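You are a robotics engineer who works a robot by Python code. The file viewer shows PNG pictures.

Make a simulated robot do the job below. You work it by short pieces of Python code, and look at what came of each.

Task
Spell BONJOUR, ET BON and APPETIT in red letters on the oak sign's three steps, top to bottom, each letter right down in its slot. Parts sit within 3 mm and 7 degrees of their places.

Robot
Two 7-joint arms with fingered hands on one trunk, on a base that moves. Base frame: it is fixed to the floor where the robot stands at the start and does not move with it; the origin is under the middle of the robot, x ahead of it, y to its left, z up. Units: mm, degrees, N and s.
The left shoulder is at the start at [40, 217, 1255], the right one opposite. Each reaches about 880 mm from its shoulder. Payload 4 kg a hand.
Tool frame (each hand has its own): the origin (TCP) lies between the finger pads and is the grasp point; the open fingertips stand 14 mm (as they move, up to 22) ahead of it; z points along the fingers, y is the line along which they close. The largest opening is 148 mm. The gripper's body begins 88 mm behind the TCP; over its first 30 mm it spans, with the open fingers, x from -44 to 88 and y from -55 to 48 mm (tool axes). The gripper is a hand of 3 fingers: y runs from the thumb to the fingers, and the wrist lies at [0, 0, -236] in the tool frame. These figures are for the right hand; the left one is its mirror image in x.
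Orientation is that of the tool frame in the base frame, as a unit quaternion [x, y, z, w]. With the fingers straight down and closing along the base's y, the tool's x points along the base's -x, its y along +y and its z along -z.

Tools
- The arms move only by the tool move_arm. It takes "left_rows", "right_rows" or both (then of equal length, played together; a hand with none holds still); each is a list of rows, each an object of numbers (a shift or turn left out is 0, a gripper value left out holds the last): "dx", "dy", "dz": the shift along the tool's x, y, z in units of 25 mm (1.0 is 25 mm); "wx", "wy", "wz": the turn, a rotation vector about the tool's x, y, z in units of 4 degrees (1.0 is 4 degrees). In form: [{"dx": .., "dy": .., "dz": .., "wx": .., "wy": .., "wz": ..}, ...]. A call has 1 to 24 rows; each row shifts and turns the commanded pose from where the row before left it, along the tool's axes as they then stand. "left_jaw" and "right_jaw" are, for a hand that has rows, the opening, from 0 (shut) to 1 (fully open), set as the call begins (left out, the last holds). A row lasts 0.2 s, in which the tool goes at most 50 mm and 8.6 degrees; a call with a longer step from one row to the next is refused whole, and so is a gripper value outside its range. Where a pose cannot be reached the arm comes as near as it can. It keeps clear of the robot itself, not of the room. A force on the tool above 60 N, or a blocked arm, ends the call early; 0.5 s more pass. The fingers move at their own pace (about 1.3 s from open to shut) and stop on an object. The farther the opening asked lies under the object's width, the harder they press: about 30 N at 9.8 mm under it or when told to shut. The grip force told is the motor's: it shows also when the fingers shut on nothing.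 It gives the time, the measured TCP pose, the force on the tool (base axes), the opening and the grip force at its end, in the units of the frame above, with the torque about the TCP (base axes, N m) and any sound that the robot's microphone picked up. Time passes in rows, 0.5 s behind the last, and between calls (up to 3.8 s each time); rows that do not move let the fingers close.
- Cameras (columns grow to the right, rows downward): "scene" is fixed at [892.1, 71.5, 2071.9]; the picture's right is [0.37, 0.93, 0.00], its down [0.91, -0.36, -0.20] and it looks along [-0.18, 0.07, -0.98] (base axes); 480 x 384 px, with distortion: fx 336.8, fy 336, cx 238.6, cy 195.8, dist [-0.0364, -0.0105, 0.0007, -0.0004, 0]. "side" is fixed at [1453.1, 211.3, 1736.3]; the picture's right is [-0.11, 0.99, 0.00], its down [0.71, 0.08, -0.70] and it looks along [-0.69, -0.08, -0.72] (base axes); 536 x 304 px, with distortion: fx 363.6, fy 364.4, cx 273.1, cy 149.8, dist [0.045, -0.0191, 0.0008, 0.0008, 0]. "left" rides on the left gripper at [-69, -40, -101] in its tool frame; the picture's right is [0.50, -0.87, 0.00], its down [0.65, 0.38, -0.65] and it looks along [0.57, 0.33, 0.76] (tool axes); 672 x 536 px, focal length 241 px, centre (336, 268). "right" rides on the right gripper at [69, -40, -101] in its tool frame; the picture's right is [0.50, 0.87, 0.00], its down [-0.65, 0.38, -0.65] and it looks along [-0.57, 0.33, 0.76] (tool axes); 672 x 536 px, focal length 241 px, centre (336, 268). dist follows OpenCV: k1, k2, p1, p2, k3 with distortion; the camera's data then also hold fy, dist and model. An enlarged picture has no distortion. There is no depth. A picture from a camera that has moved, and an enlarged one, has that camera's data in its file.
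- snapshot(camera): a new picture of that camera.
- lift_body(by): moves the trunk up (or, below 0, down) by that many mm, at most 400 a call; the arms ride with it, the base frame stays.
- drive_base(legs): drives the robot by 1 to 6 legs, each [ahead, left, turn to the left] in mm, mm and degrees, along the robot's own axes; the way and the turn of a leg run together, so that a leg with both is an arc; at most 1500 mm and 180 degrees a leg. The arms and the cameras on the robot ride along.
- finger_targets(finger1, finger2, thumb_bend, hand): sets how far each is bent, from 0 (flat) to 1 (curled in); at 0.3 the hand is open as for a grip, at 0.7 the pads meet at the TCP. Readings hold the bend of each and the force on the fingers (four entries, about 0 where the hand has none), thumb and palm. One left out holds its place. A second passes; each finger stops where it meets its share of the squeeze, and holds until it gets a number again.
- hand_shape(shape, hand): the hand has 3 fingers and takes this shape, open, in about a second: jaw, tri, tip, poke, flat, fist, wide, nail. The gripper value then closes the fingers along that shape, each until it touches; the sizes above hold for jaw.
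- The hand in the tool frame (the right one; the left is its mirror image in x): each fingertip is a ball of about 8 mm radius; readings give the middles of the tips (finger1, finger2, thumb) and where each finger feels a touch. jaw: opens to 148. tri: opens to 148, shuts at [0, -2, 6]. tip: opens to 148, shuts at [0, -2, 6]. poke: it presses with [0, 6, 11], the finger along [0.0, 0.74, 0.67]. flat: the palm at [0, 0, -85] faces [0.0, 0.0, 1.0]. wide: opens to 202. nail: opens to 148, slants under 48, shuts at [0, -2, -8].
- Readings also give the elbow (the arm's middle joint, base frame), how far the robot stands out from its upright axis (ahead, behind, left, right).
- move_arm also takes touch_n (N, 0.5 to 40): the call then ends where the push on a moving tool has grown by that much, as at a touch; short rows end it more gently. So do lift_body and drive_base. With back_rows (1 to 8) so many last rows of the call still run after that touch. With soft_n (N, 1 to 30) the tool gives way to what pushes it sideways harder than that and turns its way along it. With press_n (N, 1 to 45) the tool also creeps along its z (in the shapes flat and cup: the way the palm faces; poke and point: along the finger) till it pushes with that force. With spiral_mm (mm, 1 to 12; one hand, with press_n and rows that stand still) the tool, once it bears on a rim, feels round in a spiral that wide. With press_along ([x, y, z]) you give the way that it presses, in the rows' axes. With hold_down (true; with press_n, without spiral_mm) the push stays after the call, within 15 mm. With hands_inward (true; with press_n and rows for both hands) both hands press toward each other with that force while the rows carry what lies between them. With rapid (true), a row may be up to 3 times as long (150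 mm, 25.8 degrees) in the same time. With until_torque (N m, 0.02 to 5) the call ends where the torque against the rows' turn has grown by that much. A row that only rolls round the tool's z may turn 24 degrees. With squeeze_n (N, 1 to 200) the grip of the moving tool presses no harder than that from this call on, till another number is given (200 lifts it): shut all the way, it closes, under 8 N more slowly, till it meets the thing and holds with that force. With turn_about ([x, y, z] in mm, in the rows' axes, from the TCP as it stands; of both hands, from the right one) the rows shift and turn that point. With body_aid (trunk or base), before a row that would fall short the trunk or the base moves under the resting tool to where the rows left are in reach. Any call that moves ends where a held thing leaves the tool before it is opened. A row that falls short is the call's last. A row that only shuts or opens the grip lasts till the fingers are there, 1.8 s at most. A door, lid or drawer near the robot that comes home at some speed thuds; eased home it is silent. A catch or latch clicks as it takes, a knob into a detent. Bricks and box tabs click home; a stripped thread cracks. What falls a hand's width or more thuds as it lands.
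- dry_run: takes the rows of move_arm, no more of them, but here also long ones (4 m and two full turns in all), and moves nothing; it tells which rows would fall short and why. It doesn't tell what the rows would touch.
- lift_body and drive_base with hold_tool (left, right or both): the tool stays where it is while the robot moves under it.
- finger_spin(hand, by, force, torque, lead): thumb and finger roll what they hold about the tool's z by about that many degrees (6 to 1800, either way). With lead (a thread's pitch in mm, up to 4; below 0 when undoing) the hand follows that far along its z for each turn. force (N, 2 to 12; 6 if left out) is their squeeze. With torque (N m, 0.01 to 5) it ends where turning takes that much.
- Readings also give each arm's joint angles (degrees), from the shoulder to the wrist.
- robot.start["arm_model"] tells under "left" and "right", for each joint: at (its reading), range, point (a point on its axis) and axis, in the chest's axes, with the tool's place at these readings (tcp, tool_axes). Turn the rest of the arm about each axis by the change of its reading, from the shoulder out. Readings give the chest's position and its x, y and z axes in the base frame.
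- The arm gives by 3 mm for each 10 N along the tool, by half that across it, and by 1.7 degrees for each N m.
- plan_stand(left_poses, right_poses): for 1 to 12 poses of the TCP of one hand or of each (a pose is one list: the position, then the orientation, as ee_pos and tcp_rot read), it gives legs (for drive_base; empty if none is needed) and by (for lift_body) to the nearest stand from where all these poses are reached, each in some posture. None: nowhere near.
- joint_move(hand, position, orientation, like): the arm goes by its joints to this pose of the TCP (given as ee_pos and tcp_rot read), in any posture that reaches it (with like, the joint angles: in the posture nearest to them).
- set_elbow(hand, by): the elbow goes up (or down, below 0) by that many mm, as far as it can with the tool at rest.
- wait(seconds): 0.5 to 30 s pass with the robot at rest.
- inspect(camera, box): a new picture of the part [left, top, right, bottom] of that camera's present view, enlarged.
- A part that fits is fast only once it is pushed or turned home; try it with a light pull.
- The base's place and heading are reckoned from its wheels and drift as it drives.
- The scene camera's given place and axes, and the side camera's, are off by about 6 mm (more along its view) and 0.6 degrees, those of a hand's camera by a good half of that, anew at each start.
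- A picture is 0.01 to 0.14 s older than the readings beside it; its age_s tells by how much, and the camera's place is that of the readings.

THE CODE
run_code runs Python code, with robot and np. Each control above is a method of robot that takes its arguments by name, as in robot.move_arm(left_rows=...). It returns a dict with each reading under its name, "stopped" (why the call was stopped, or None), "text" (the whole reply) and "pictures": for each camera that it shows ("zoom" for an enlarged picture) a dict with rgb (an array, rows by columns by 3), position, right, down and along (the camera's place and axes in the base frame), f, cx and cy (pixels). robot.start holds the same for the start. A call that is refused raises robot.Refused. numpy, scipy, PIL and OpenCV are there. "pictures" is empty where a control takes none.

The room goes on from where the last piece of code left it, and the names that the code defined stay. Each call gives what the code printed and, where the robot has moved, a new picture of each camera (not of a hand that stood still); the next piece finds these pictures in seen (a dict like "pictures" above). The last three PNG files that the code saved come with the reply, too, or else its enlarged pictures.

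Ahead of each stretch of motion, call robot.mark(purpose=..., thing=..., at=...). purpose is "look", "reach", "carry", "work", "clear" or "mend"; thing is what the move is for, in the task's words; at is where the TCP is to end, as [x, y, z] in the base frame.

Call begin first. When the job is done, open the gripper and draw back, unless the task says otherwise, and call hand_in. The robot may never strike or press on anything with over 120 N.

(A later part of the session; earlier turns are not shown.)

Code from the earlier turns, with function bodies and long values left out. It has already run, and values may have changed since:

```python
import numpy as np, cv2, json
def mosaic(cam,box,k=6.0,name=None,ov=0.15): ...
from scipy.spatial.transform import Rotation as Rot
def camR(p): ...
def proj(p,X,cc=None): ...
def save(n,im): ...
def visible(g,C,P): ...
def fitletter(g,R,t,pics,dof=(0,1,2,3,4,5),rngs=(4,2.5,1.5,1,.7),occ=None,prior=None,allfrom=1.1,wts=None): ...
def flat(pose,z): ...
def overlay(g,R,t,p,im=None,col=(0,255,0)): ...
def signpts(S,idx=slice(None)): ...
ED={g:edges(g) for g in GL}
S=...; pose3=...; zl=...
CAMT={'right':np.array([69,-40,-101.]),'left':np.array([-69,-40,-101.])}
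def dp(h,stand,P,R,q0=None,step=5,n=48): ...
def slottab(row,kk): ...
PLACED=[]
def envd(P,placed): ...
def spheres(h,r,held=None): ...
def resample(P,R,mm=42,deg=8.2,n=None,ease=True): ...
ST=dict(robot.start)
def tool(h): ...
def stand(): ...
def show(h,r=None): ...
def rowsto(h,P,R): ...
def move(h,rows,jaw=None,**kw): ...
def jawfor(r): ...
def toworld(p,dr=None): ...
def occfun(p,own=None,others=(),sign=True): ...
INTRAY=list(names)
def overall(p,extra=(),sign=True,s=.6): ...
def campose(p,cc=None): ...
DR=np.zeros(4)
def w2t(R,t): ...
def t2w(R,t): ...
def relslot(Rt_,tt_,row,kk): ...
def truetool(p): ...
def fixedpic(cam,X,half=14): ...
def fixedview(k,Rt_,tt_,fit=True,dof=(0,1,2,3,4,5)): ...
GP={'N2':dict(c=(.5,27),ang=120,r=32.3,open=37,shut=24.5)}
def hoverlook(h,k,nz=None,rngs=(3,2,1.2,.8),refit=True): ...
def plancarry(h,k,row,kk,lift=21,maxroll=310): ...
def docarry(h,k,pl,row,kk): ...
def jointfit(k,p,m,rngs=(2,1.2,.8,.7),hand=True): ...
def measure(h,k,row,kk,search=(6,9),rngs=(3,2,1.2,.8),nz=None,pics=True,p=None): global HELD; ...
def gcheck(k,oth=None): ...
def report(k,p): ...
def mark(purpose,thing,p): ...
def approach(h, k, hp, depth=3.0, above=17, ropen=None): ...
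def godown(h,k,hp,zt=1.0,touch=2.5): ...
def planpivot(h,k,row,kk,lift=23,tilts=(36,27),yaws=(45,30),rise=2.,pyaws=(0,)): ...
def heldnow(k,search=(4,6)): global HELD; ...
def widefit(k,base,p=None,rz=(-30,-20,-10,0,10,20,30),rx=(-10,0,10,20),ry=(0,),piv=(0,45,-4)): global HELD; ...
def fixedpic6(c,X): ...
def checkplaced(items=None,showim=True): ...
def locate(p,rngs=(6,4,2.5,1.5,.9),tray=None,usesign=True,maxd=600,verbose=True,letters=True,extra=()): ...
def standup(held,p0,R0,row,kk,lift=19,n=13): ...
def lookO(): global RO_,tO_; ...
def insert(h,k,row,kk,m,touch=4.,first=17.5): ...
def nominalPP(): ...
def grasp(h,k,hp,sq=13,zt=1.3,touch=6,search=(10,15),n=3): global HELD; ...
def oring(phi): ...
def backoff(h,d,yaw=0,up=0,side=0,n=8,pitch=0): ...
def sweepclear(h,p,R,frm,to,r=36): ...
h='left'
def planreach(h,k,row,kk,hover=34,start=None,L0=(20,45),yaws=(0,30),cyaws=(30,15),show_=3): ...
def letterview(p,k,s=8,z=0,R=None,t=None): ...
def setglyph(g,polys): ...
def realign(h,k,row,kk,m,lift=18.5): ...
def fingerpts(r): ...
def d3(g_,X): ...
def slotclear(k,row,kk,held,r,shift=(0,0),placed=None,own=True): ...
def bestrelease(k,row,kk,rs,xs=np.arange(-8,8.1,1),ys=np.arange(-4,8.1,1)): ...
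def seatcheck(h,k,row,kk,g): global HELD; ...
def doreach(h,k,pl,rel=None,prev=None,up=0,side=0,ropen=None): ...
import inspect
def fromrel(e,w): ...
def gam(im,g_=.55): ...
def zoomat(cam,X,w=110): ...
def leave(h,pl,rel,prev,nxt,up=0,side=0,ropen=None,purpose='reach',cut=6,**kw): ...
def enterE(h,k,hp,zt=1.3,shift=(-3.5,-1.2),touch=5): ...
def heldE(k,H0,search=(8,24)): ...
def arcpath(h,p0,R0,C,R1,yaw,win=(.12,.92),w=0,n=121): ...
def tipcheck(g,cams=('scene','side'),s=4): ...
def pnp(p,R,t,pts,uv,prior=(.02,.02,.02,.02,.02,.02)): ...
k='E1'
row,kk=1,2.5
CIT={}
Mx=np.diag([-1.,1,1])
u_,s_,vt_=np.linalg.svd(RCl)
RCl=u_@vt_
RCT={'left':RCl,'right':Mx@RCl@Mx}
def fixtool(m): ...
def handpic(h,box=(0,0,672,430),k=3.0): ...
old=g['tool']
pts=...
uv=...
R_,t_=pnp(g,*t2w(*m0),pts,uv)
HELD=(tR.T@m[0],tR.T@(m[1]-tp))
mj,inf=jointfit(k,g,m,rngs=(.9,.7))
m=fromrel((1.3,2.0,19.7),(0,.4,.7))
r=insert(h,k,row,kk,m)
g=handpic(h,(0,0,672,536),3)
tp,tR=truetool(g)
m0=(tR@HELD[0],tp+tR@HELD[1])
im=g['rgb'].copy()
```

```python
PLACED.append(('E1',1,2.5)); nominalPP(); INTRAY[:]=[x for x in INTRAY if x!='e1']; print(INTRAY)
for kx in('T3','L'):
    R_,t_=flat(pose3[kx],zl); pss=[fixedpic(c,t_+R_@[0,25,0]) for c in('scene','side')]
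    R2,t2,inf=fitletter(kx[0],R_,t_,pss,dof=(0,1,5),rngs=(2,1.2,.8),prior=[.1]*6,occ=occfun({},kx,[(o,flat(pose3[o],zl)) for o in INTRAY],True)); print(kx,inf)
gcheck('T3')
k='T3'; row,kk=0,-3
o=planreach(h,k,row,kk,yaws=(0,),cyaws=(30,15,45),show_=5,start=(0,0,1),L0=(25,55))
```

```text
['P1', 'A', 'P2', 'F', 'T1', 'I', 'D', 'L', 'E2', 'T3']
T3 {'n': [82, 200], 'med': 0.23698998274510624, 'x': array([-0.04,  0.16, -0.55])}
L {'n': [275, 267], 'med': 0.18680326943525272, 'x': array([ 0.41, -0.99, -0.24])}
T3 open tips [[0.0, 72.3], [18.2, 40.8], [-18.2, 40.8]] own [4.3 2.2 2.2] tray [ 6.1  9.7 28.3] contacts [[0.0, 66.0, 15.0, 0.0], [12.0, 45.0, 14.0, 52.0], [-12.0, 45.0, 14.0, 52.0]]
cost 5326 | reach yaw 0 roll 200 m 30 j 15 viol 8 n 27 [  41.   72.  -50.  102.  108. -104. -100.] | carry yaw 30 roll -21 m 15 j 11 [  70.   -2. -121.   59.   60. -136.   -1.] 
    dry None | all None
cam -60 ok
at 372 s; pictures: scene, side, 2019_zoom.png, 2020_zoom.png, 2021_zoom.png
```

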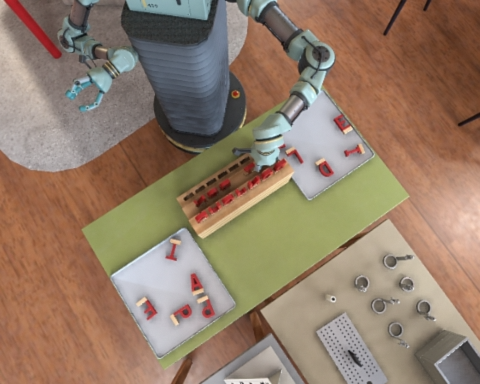

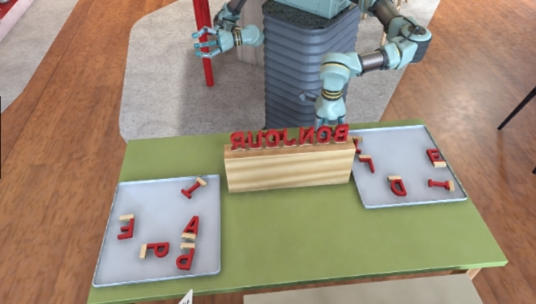

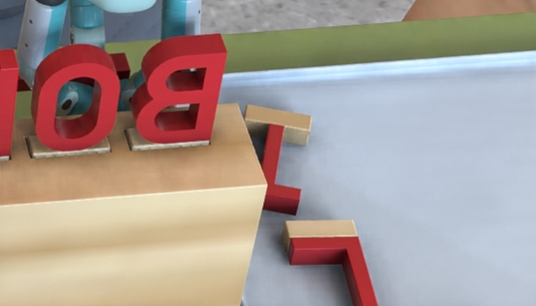

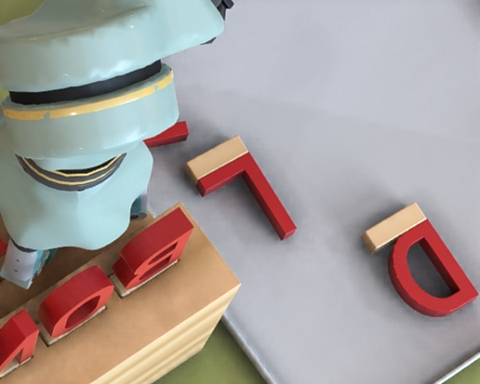

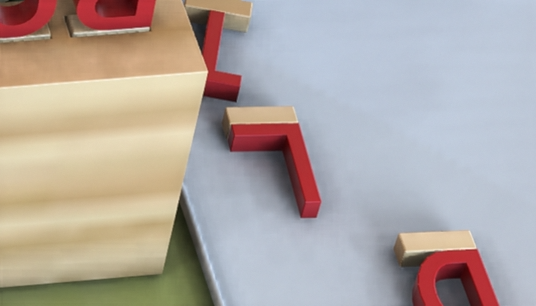

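```python
pl=o[0][1]; YAW=o[0][2]; SPh,SRh=spheres(h,25); X=pl['P'][:,None]+np.einsum('nij,kj->nki',pl['R'],SPh); cl=envd(X,PLACED)-SRh
print(cl[::8].min(1).round(),cl[::8].argmin(1)); Pr,Rr=resample(pl['P'],pl['R']); print(np.c_[Pr,[np.degrees(Rot.from_matrix(x@Rr[0].T).magnitude()) for x in Rr]].round())
```

```text
[-1. -1.  0.  7. 14. 21. 28. 33. 39. 45. 49. 52. 52. 50. 49. 48. 49. 48. 46. 39. 34. 31. 33. 36. 38. 38. 36. 33. 27. 22. 16.] [ 6  5  5  5  5  5  5  0  0  0  0  0  0  0  0  0  0  2  3  0  0  0  0  0 11 12 12 10 10 10  0]
[[  86.  126.  962.    0.]
 [  79.  129.  990.    3.]
 [  61.  135. 1004.   11.]
 [  45.  140. 1009.   20.]
 [  32.  146. 1012.   28.]
 [  21.  152. 1012.   36.]
 [  13.  158. 1011.   44.]
 [   7.  163. 1008.   52.]
 [   4.  169. 1004.   60.]
 [   2.  174.  998.   68.]
 [   2.  180.  992.   77.]
 [   3.  185.  986.   85.]
 [   4.  190.  979.   93.]
 [   6.  196.  971.  101.]
 [   8.  201.  964.  109.]
 [  11.  207.  956.  117.]
 [  14.  212.  948.  125.]
 [  17.  217.  940.  134.]
 [  20.  222.  932.  142.]
 [  23.  227.  924.  150.]
 [  26.  232.  917.  158.]
 [  29.  236.  909.  166.]
 [  32.  241.  901.  174.]
 [  36.  245.  893.  177.]
 [  39.  250.  883.  169.]
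 [  42.  254.  868.  161.]
 [  42.  255.  853.  160.]]
at 372 s; pictures: none, as the robot has not moved
```

```python
PURP=None; p0,R0=tool(h); sh=np.array([.8,1.2,0]); head=np.array([p0,p0,p0+sh+[0,0,1],p0+sh+[0,0,14],p0+sh+[-.5,0,30]]); Pr2=Pr[1:].copy(); Pr2[0]+=[2,0,2]
P=np.vstack([head,Pr2]); R=np.concatenate([[R0]*5,Rr[1:]]); rows=rowsto(h,P,R); c=9
mark('clear','letter E',P[c-1]); r=move(h,rows[:c],jawfor(25.))
if not r['stopped']: mark('reach','letter T',P[-1]); r=move(h,rows[c:],jawfor(GP[k]['open']))
show(h,r); checkplaced(); nominalPP(); hp=hoverlook(h,k,rngs=(4,3,2,1.2,.8)); report(k,hp)
```

```text
left t 380.4 stop None p [ 41.1 255.8 851.7] z [-0.01  0.   -1.  ] F [0.3, 0.0, 0.4] gap 25.0 grip 0.1 ff [0.0, 0.0, 0.0, 0.1, 0.1, 0.1] 
   tips [[-18.5, 10.5, 5.8], [18.3, 11.0, 6.0], [0.3, -21.2, 5.6]] r [21.3 21.4 21.2] q [  37.   71.  -45.  103.  108. -106.  -98.] elb [ -88.  503. 1106.]
    left joints allow a turn about the tool's z of : [80.0, -270.0]
placed E1 [-1.4 -0.1  1.9] [ 0.4  1.  -0.3] [105] 0.09
locate [-2.28  1.03 -2.82  1.43 -0.21  0.32] med 0.181 [('L', 217), ('T3', 99)] 152
letter refit [106] [-1.02  0.48 -0.39] 0.22
true-read [2.18 3.32 1.1 ] [ 0.85 -1.18 -0.3 ]
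T3 at [ -4.5 274.3 816.8] heading -21.8 tips in letter [[-22.2, 39.5, 30.5], [14.5, 39.2, 29.5], [-3.6, 71.3, 30.5]] tcp [-3.6 50.  36. ]
at 380 s; pictures: scene, left, side, c.png, a.png
```

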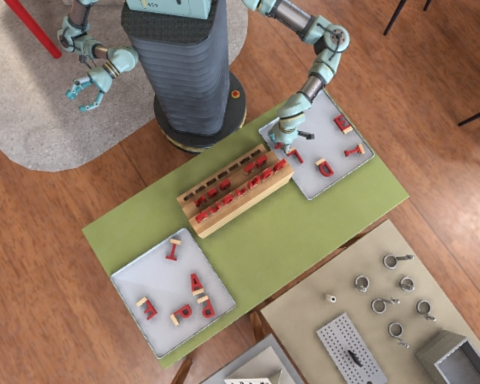

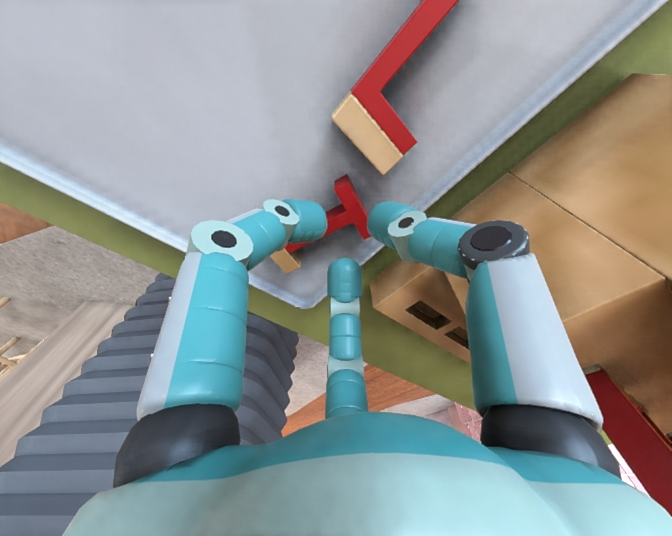

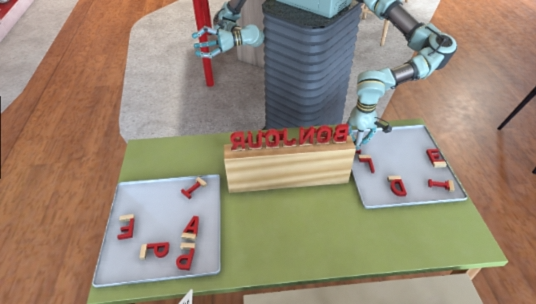

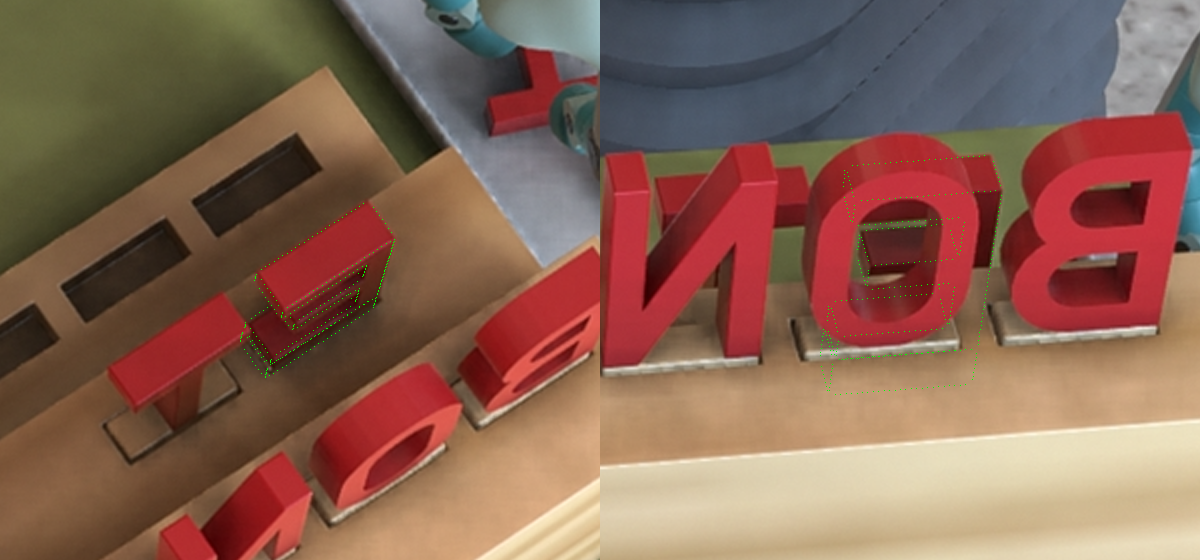

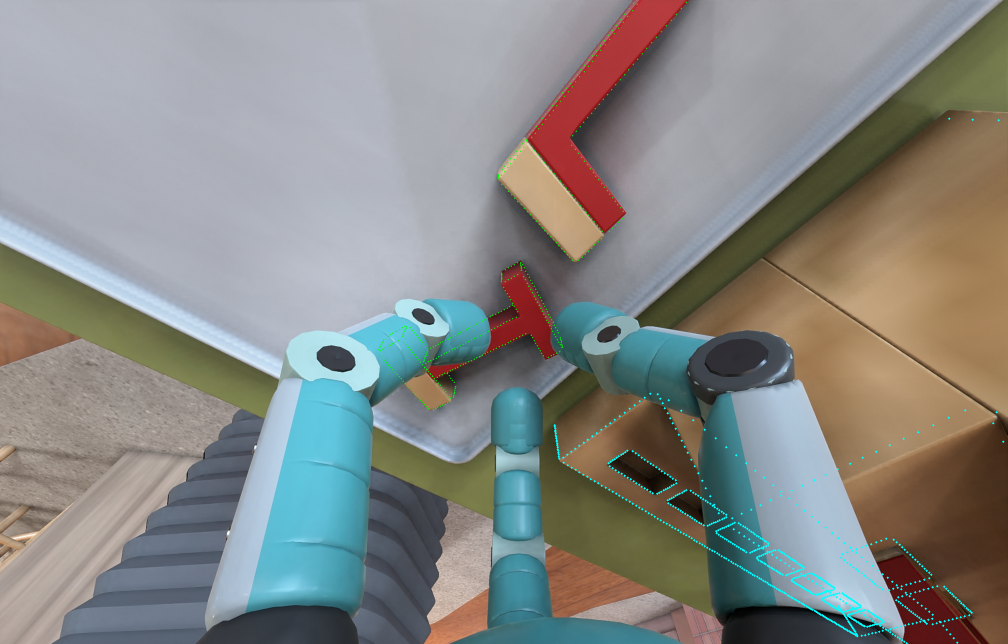

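```python
src=inspect.getsource(locate).replace("x*[.05,.05,.05,.2,.2,.2]","x*[.05,.05,.05,RP,RP,RP]").replace("def locate(","def locate2(").replace("extra=()):","extra=(),RP=.2):")
src=src.replace("s=least_squares(f,np.zeros(6),loss='cauchy',f_scale=max(.15,rng*.25)); p['nz']=n0+s.x","s=least_squares((f if RP<1 else (lambda d: f(np.r_[d[:3],0,0,0]))),np.zeros(6),loss='cauchy',f_scale=max(.15,rng*.25)); p['nz']=n0+(s.x if RP<1 else np.r_[s.x[:3],0,0,0])")
exec(src)
def hover2(h,k,p=None):
    if p is None: p=handpic(h); p['dr']=DR.copy()
    p['nz']=np.zeros(6); locate2(p,(4,3,2,1.2,.8),RP=5); oth=[(o_,flat(pose3[o_],zl)) for o_ in INTRAY]; oc=occfun(p,k,oth); best=None
    for dx,dy in((0,0),(2,0),(-2,0),(0,2),(0,-2)):
        R0_,t0_=flat(pose3[k],zl); R,t,inf=fitletter(k[0],R0_,t0_+R0_@[dx,dy,0],[p],dof=(0,1,5),rngs=(2.5,1.8,1.2,.8),occ=oc,prior=[.1]*6); sc=inf['n'][0]*np.exp(-3*inf['med'])
        if best is None or sc>best[0]: best=(sc,R,t,inf)
    _,R,t,inf=best; d=(t-flat(pose3[k],zl)[1])@R; print('letter refit',inf['n'],d.round(1),round(inf['med'],2)); pose3[k]=np.array([t[0],t[1],np.degrees(np.arctan2(R[1,0],R[0,0]))])
    tp,tR=truetool(p); p0,R0=tool(h); print('true-read',(tp-p0).round(2),np.degrees(Rot.from_matrix(tR@R0.T).as_rotvec()).round(2)); report(k,p)
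    a=overall(p,s=.5); b=letterview(p,k); b=cv2.resize(b,None,fx=a.shape[0]/b.shape[0],fy=a.shape[0]/b.shape[0]); save('a',np.hstack([a,b[:a.shape[0]]])); return p
hp=hover2(h,k,hp)
```

```text
locate [-2.69 -3.51 -2.36  0.    0.    0.  ] med 0.179 [('L', 185), ('T3', 101)] 144
letter refit [100] [0.2 0.1 0. ] 0.11
true-read [ 2.62  3.71 -0.47] [-0.   -0.04  0.1 ]
T3 at [ -4.5 274.1 816.8] heading -21.3 tips in letter [[-22.4, 39.7, 28.7], [14.4, 39.3, 28.4], [-3.7, 71.4, 28.7]] tcp [-3.9 50.2 34.4]
at 380 s; pictures: a.png
```

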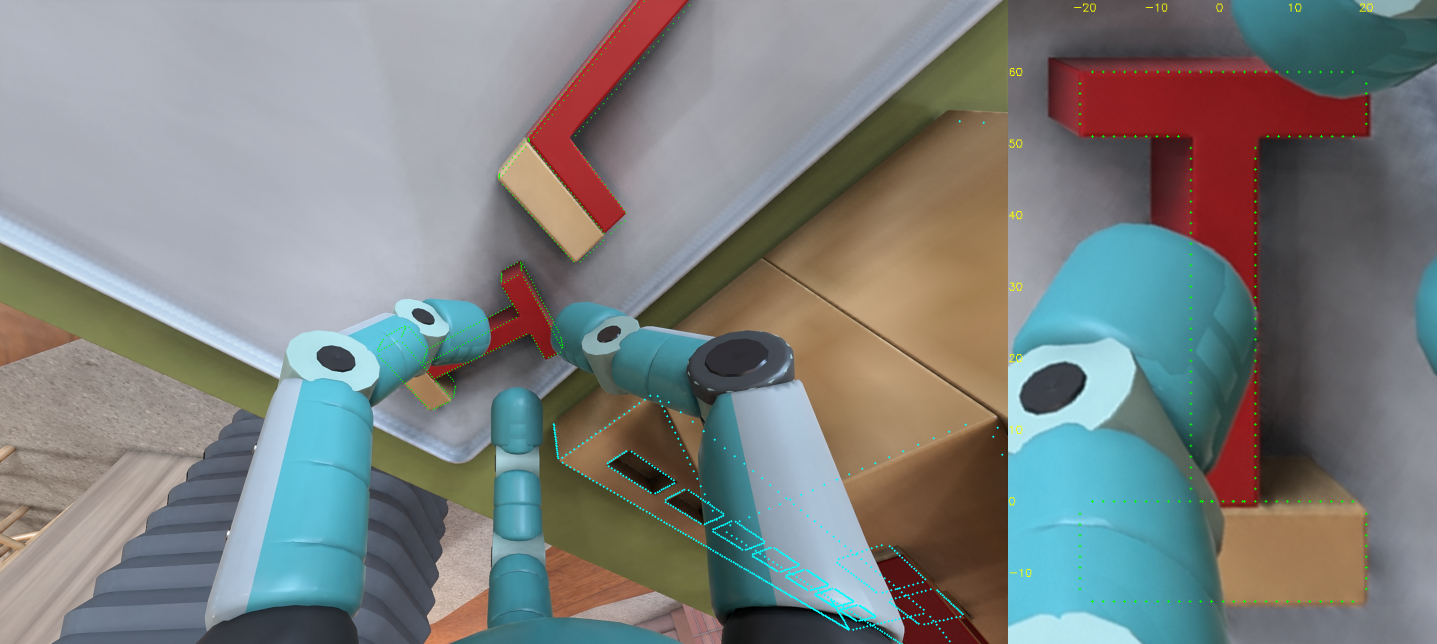

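```python
r=grasp(h,k,hp,14,zt=1.5); print('tcp',(-HELD[0].T@HELD[1]).round(1))
```

```text
err above [ 1.  -0.8  1.5]
left t 382.8 stop None p [ 40.6 251.1 818.8] z [ 0.  0. -1.] F [0.3, -0.1, 0.6] gap 25.1 grip 0.0 ff [1.1, 0.0, 0.0, 0.1, 0.0, 0.0] 
   tips [[-18.5, 10.5, 5.8], [18.3, 11.0, 6.0], [0.3, -21.2, 5.6]] r [21.3 21.4 21.2] q [  34.   69.  -45.  101.  102. -102. -101.] elb [ -89.  500. 1089.]
    left_touch : [[-16.0, 9.7, 15.8], None, None]
    left joints allow a turn about the tool's z of : [70.0, -270.0]
err [-0.1 -0.7  0. ]
left t 384.1 stop None p [ 41.7 250.9 818.2] z [ 0. -0. -1.] F [0.9, 0.2, -0.4] gap 13.8 grip 14.5 ff [12.4, 11.1, 0.0, 0.0, 13.8, 0.0] 
   tips [[-11.3, 6.8, 5.0], [10.2, 6.7, 3.6], [-0.4, -13.4, 5.0]] r [13.2 12.2 13.4] q [  33.   69.  -45.  101.  102. -102. -101.] elb [ -91.  501. 1095.]
    left_mean force : [0.58, 0.13, 2.38]
    left_touch : [[-6.6, 5.2, 5.5], [6.9, 5.0, 3.7], [-0.4, -9.0, 5.6]]
    right_mean force : [-0.21, 0.39, 0.03]
    left joints allow a turn about the tool's z of : [70.0, -270.0]
TCP above face 0.9
held n [107] med 0.07 tips in letter [[-12.0, 46.3, -7.8], [9.5, 46.4, -6.4], [-1.1, 66.5, -7.7]] sdf [4.7 4.6 6.5] turn [-0.4 -0.1  0. ]
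tcp [-0.7 53.  -2.8]
at 384 s; pictures: scene, left, side, b.png
```

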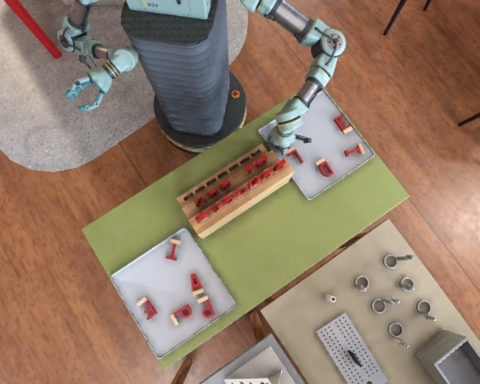

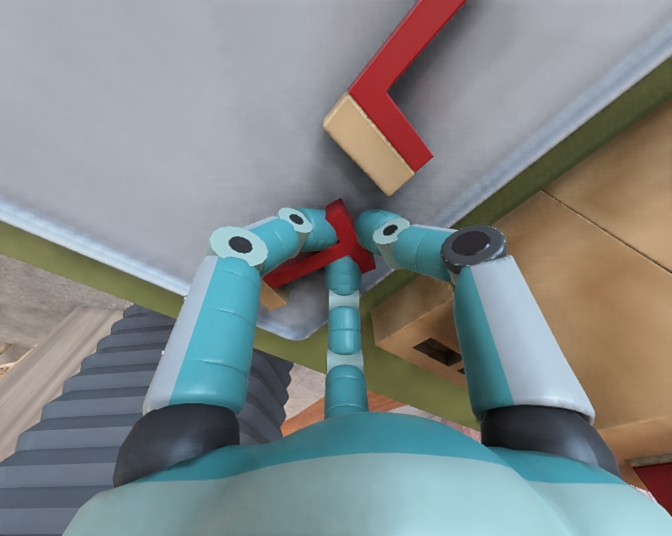

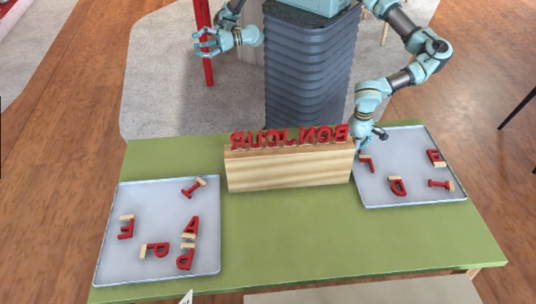

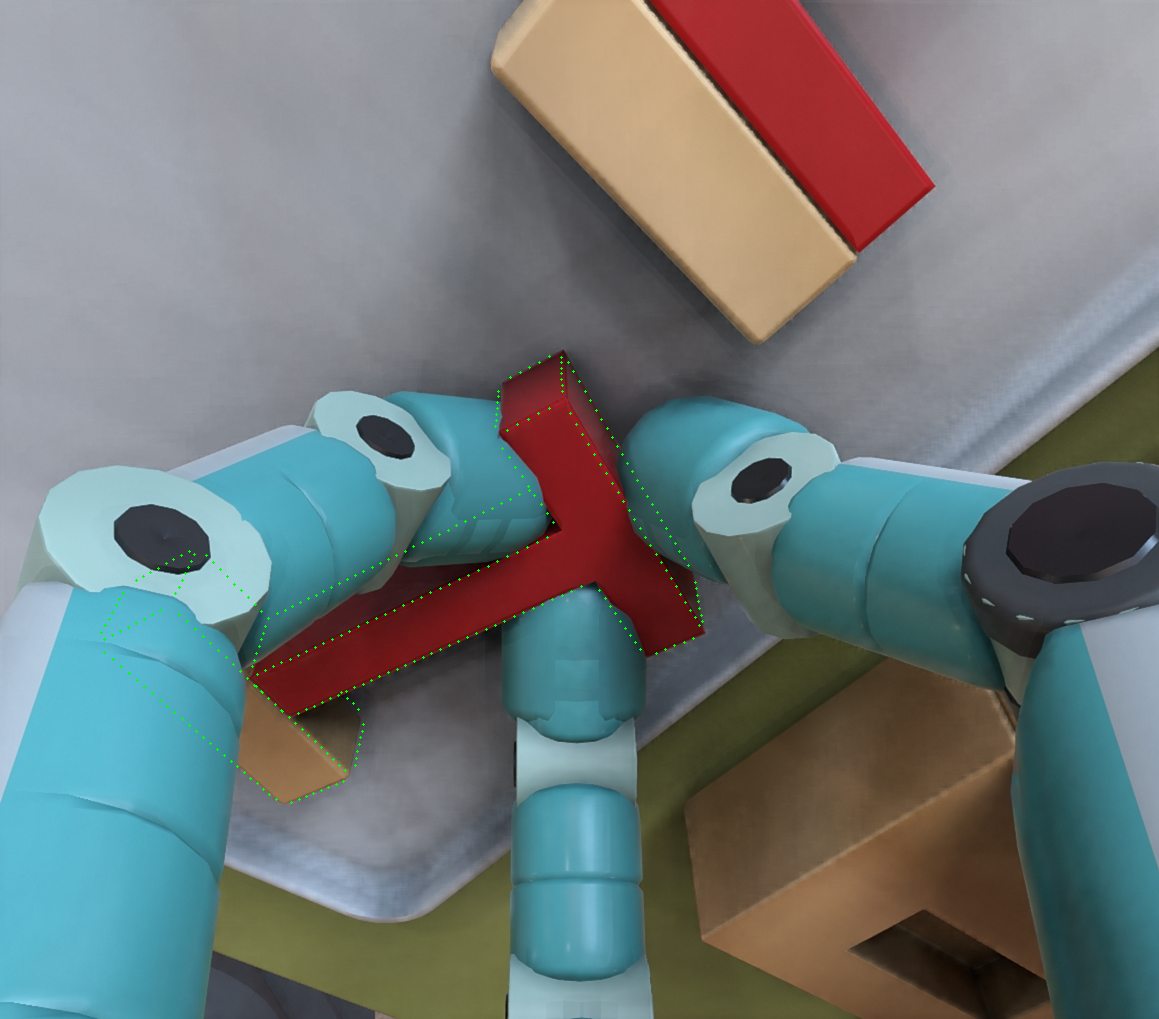

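```python
pl=plancarry(h,k,row,kk,lift=24)
if pl is not None:
    d=dp(h,stand(),pl['P'],pl['R'],q0=np.array(ST[h+'_joint angles']),step=10); print(d['E'][::4].round())
    r=docarry(h,k,pl,row,kk)
    if not r['stopped']: g,m=measure(h,k,row,kk,rngs=(4,3,2,1.2,.8))
```

```text
carry roll -21 len 494 m 16 jump 11 viol 3 [  70.   -2. -121.   58.   59. -135.   -3.] dry: None
[[ -87.  495. 1097.]
 [ -84.  505. 1126.]
 [ -80.  504. 1141.]
 [ -50.  423. 1125.]
 [ -57.  279. 1071.]
 [-144.  125. 1029.]
 [-172.   70. 1069.]]
rows 17 err [-0.3  1.2  0. ] [0.16 0.07 0.24]
left t 388.9 stop None p [  16.7 -151.1  907.7] z [1.   0.01 0.01] F [-1.1, 0.0, 0.6] gap 13.5 grip 13.7 ff [13.2, 11.3, 0.0, 0.0, 15.1, 0.0] 
   tips [[-11.4, 6.4, 4.9], [9.9, 5.5, 4.4], [0.2, -13.9, 5.7]] r [13.1 11.3 13.9] q [  46.    1.  -67.   61.   -7. -120.  -44.] elb [-209.  123.  959.]
    left_touch : [[-8.1, 2.8, 4.8], [8.2, 3.5, 4.9], [0.2, -8.5, 4.7]]
    left joints allow a turn about the tool's z of : [170.0, -240.0]
locate [-0.78 -2.17 -2.03  0.    0.04  0.08] med 0.103 [('F', 257), ('T1', 30), ('R', 98), ('U', 112), ('N1', 122), ('O2', 173)] 261
held n [51] med 0.15 tips in letter [[-11.9, 44.8, -5.2], [9.2, 47.6, -6.7], [-1.9, 65.9, -3.0]] sdf [6.2 3.4 5.9] turn [-11.2  -6.2  -4.7]
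hand cam (array([-9.65,  9.44, 26.03]), array([ 4.85, 11.13, -6.03]))
joint    (array([-2.86,  5.27, 24.86]), array([ 1.18,  4.04, -2.27])) [71, 99, 23] 0.24
joint    (array([-3.03,  5.06, 25.05]), array([1.16, 3.62, 0.17])) [71, 110, 26] 0.12
at 389 s; pictures: scene, left, side, a.png, b.png
```

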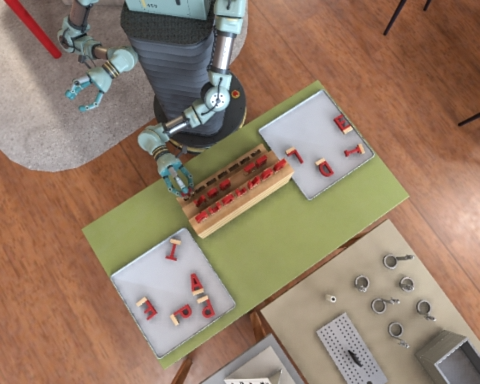

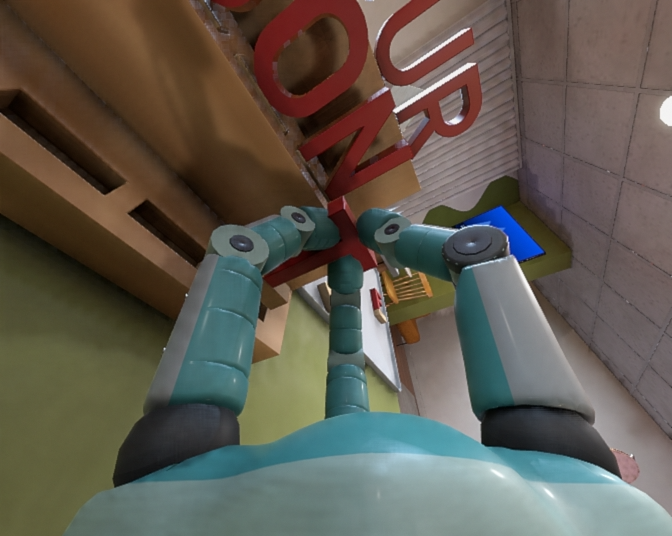

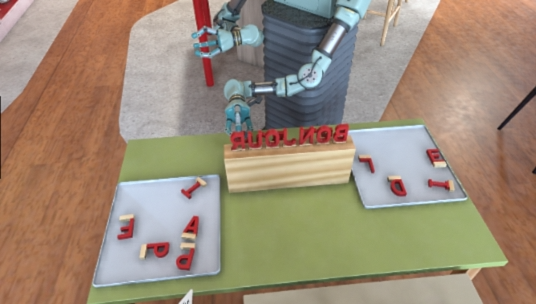

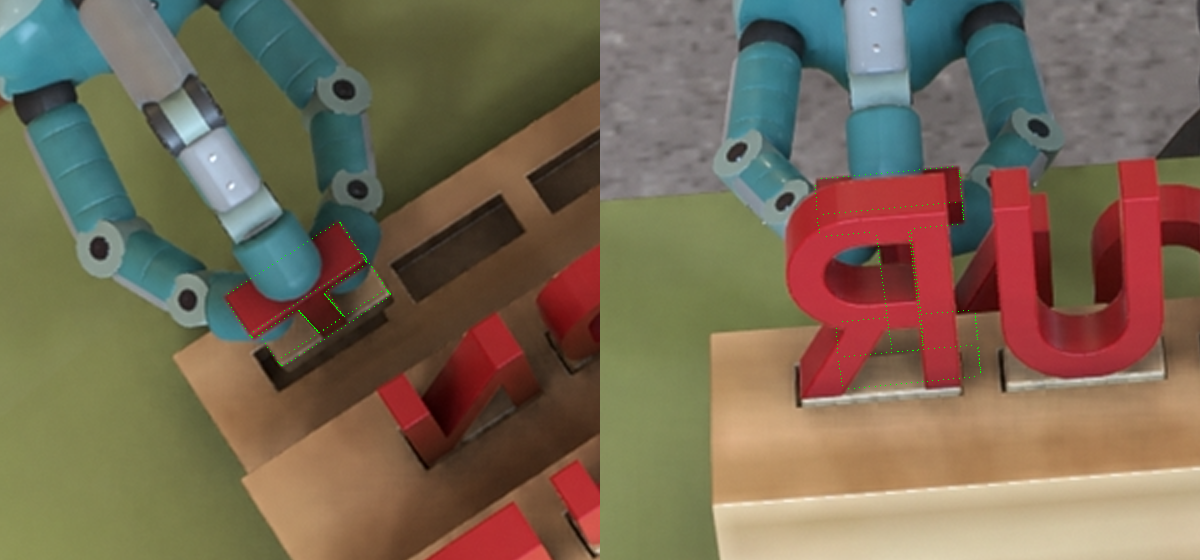

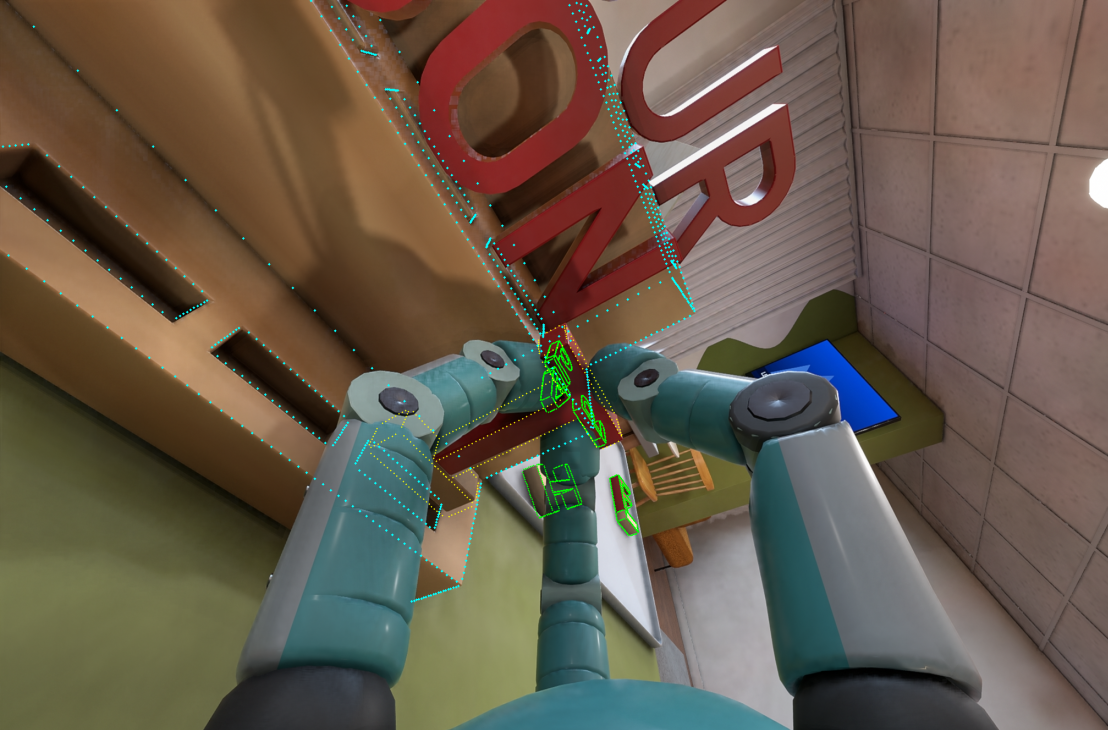

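```python
def seatlook(h,k,row,kk):
    g=handpic(h,(0,0,672,536),3); g['dr']=DR.copy(); locate(g,(4,3,2,1.2,.8)); m=seatcheck(h,k,row,kk,g); im=g['rgb'].copy(); overlay(k[0],*t2w(*m),g,im); save('b',im[350:1150,550:1550]); return g,m
r=insert(h,k,row,kk,m); g,m=seatlook(h,k,row,kk)
```

```text
left t 391.6 stop stopped in row 11 (left hand): the force on the tool changed by as much as was asked; the commanded pose now lies on the row's line, as far along as the tool got p [  15.8 -154.9  894.9] z [ 1.   -0.    0.07] F [-0.6, 0.0, 1.3] gap 14.0 grip 13.9 ff [12.7, 10.1, 0.0, 0.0, 16.6, 0.0] 
   tips [[-10.6, 3.5, 4.8], [11.2, 4.3, 5.1], [0.1, -15.3, 5.9]] r [11.2 12.  15.3] q [  46.   -1.  -70.   54.  -11. -118.  -38.] elb [-220.  116.  960.]
    left_touch : [[-7.7, 1.3, 5.0], [8.2, 0.8, 4.7], [0.4, -11.3, 5.6]]
    left joints allow a turn about the tool's z of : [170.0, -230.0]
    stopped in row 11 (left hand) : the force on the tool changed by as much as was asked; the commanded pose now lies on the row's line, as far along as the tool got
left to seat [ 0.2 -0.1 10.4]
locate [-0.72 -1.57 -1.26  0.07  0.05  0.15] med 0.092 [('F', 16), ('T1', 58), ('R', 91), ('U', 85), ('N1', 126), ('O2', 143)] 250
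seat [ 3.4 -0.2  3.4] [-0.1 -3.4  0.4] [24, 40, 0] 0.09 tcp in letter [-1.  61.1 -2.5]
at 392 s; pictures: scene, left, side, a.png, b.png
```

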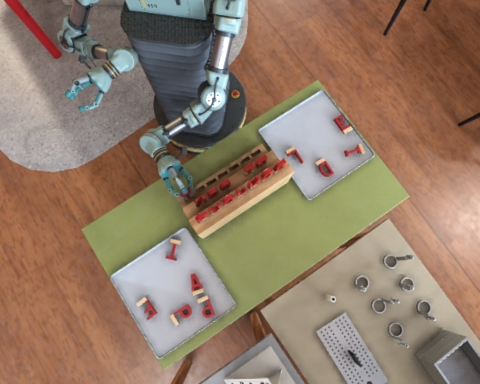

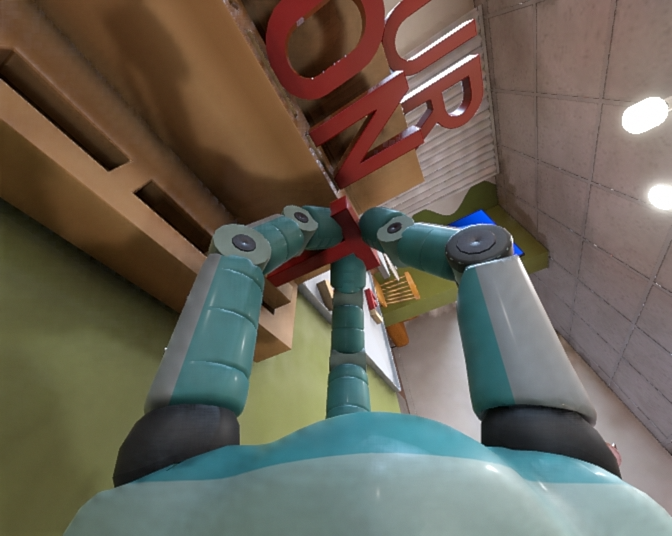

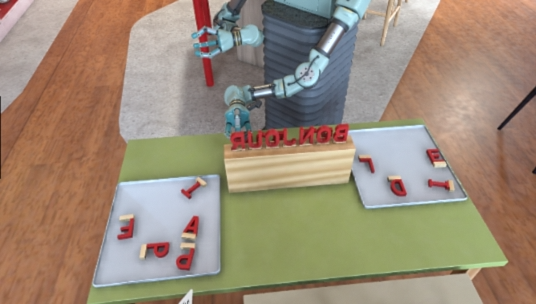

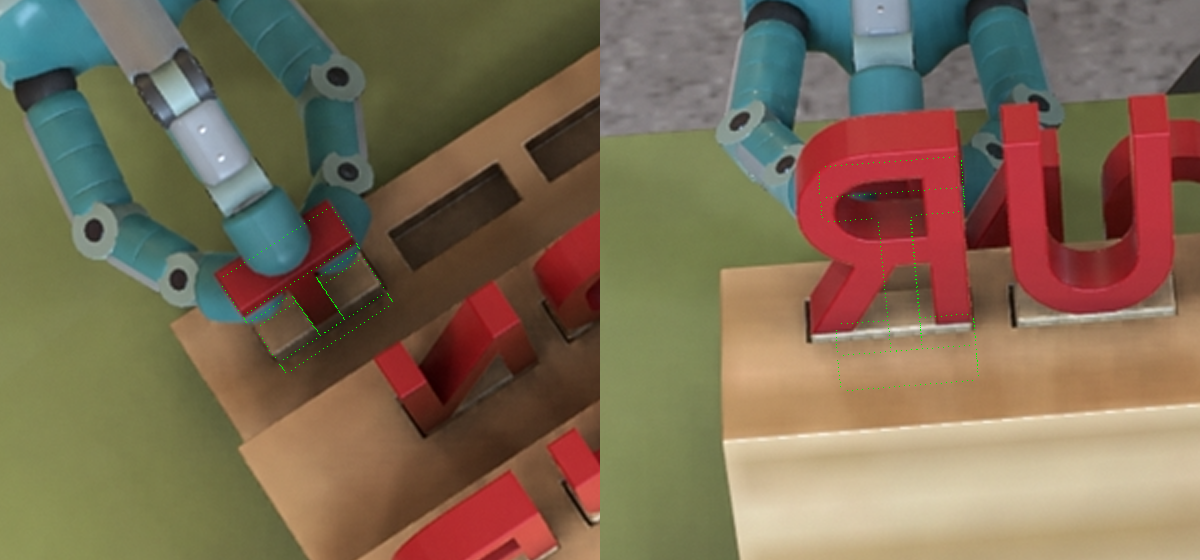

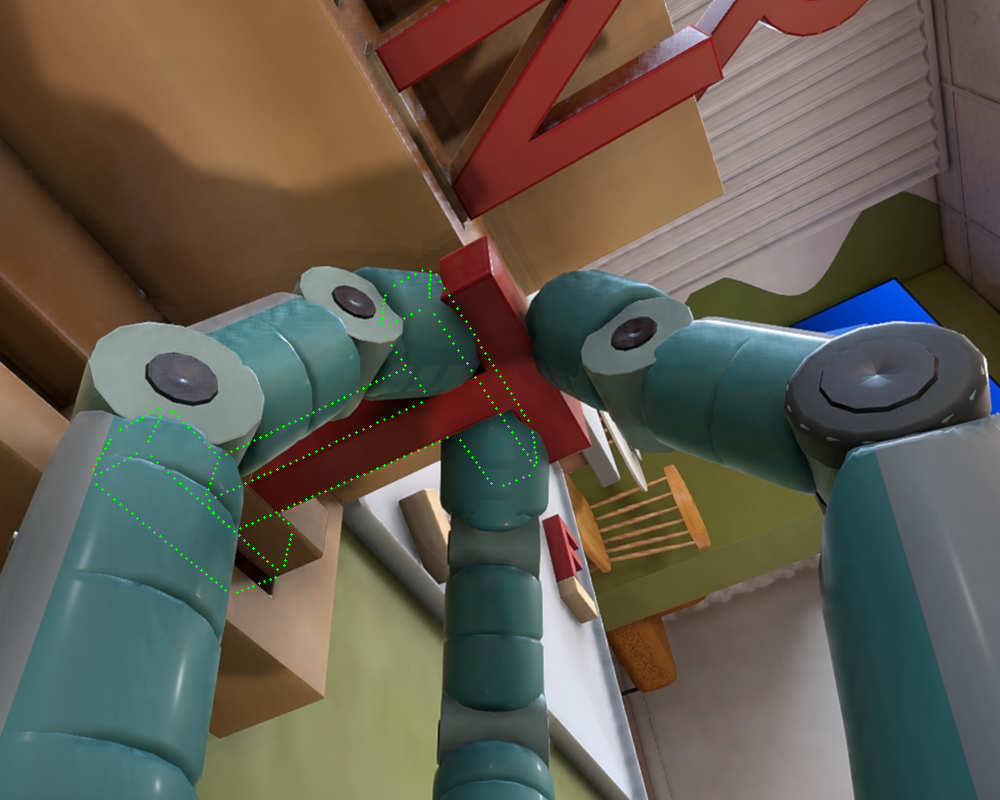

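```python
Rb,tb=slottab(row,kk); res=[]
for e,w in [((0,0,14),(0,0,0)),((2,0,14),(0,-2,0)),((-2,0,14),(0,2,0)),((1,1,13.5),(1,-1,1)),((1,-1,13.5),(-1,-1,-1))]:
    mm,inf=jointfit(k,g,fromrel(e,w),rngs=(2.5,1.8,1.2,.8,.7)); res.append((mm,inf)); print(e,w,'->',[x.round(1) for x in relslot(*mm,row,kk)],inf['n'],round(inf['med'],3))
mm,inf=max(res,key=lambda x:sum(x[1]['n'])*np.exp(-x[1]['med']*2))
def bigscene(k,m,cam='scene',s=5,gm=.7):
    R_,t_=t2w(*m); X=t_+R_@[0,15,0]; ps=fixedpic(cam,X); im=cv2.resize(ps['rgb'],None,fx=s,fy=s,interpolation=cv2.INTER_CUBIC); q=dict(ps,f=ps['f']*s,cx=ps['cx']*s+(s-1)/2,cy=ps['cy']*s+(s-1)/2)
    c=proj(q,X)[0].astype(int); o_=np.maximum(c-[400,380],0); cr=gam(im[o_[1]:o_[1]+760,o_[0]:o_[0]+800],gm); q['cx']-=o_[0]; q['cy']-=o_[1]; i2=cr.copy(); P,D,K=ED[k[0]]; C=(campose(q)[0]-t_)@R_
    for u in proj(q,P[visible(k[0],C,P)]@R_.T+t_): cv2.circle(i2,(int(u[0]),int(u[1])),1,(0,255,0),-1)
    for u in proj(q,signpts(S)[0]): cv2.circle(i2,(int(u[0]),int(u[1])),1,(0,255,255),-1)
    return np.hstack([cr,i2])
save('a',bigscene(k,mm)); im=gam(g['rgb'],.7); i2=im.copy(); overlay(k[0],*t2w(*mm),g,i2)
for u in proj(g,signpts(S)[0]):
    if np.abs(u).max()<1e4: cv2.circle(i2,(int(u[0]),int(u[1])),1,(0,255,255),-1)
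save('b',np.hstack([cv2.resize(x[520:1020,680:1200],None,fx=1.7,fy=1.7) for x in(im,i2)]))
```

```text
(0, 0, 14) (0, 0, 0) -> [array([ 0.6, -0.3, 13.8]), array([-0.2, -0.9,  0.7])] [66, 87, 13] 0.111
(2, 0, 14) (0, -2, 0) -> [array([ 2.6, -0.2, 14. ]), array([-0.2, -2.4,  1. ])] [67, 101, 12] 0.123
(-2, 0, 14) (0, 2, 0) -> [array([-2.7, -0.3, 13.5]), array([-0.3,  1.7,  0.6])] [59, 114, 12] 0.106
(1, 1, 13.5) (1, -1, 1) -> [array([ 2.6, -0.2, 14.1]), array([-0.2, -2.5,  0.9])] [65, 98, 12] 0.119
(1, -1, 13.5) (-1, -1, -1) -> [array([ 2.6, -0.2, 14.1]), array([-0.2, -2.5,  0.9])] [60, 104, 12] 0.111
at 392 s; pictures: a.png, b.png
```

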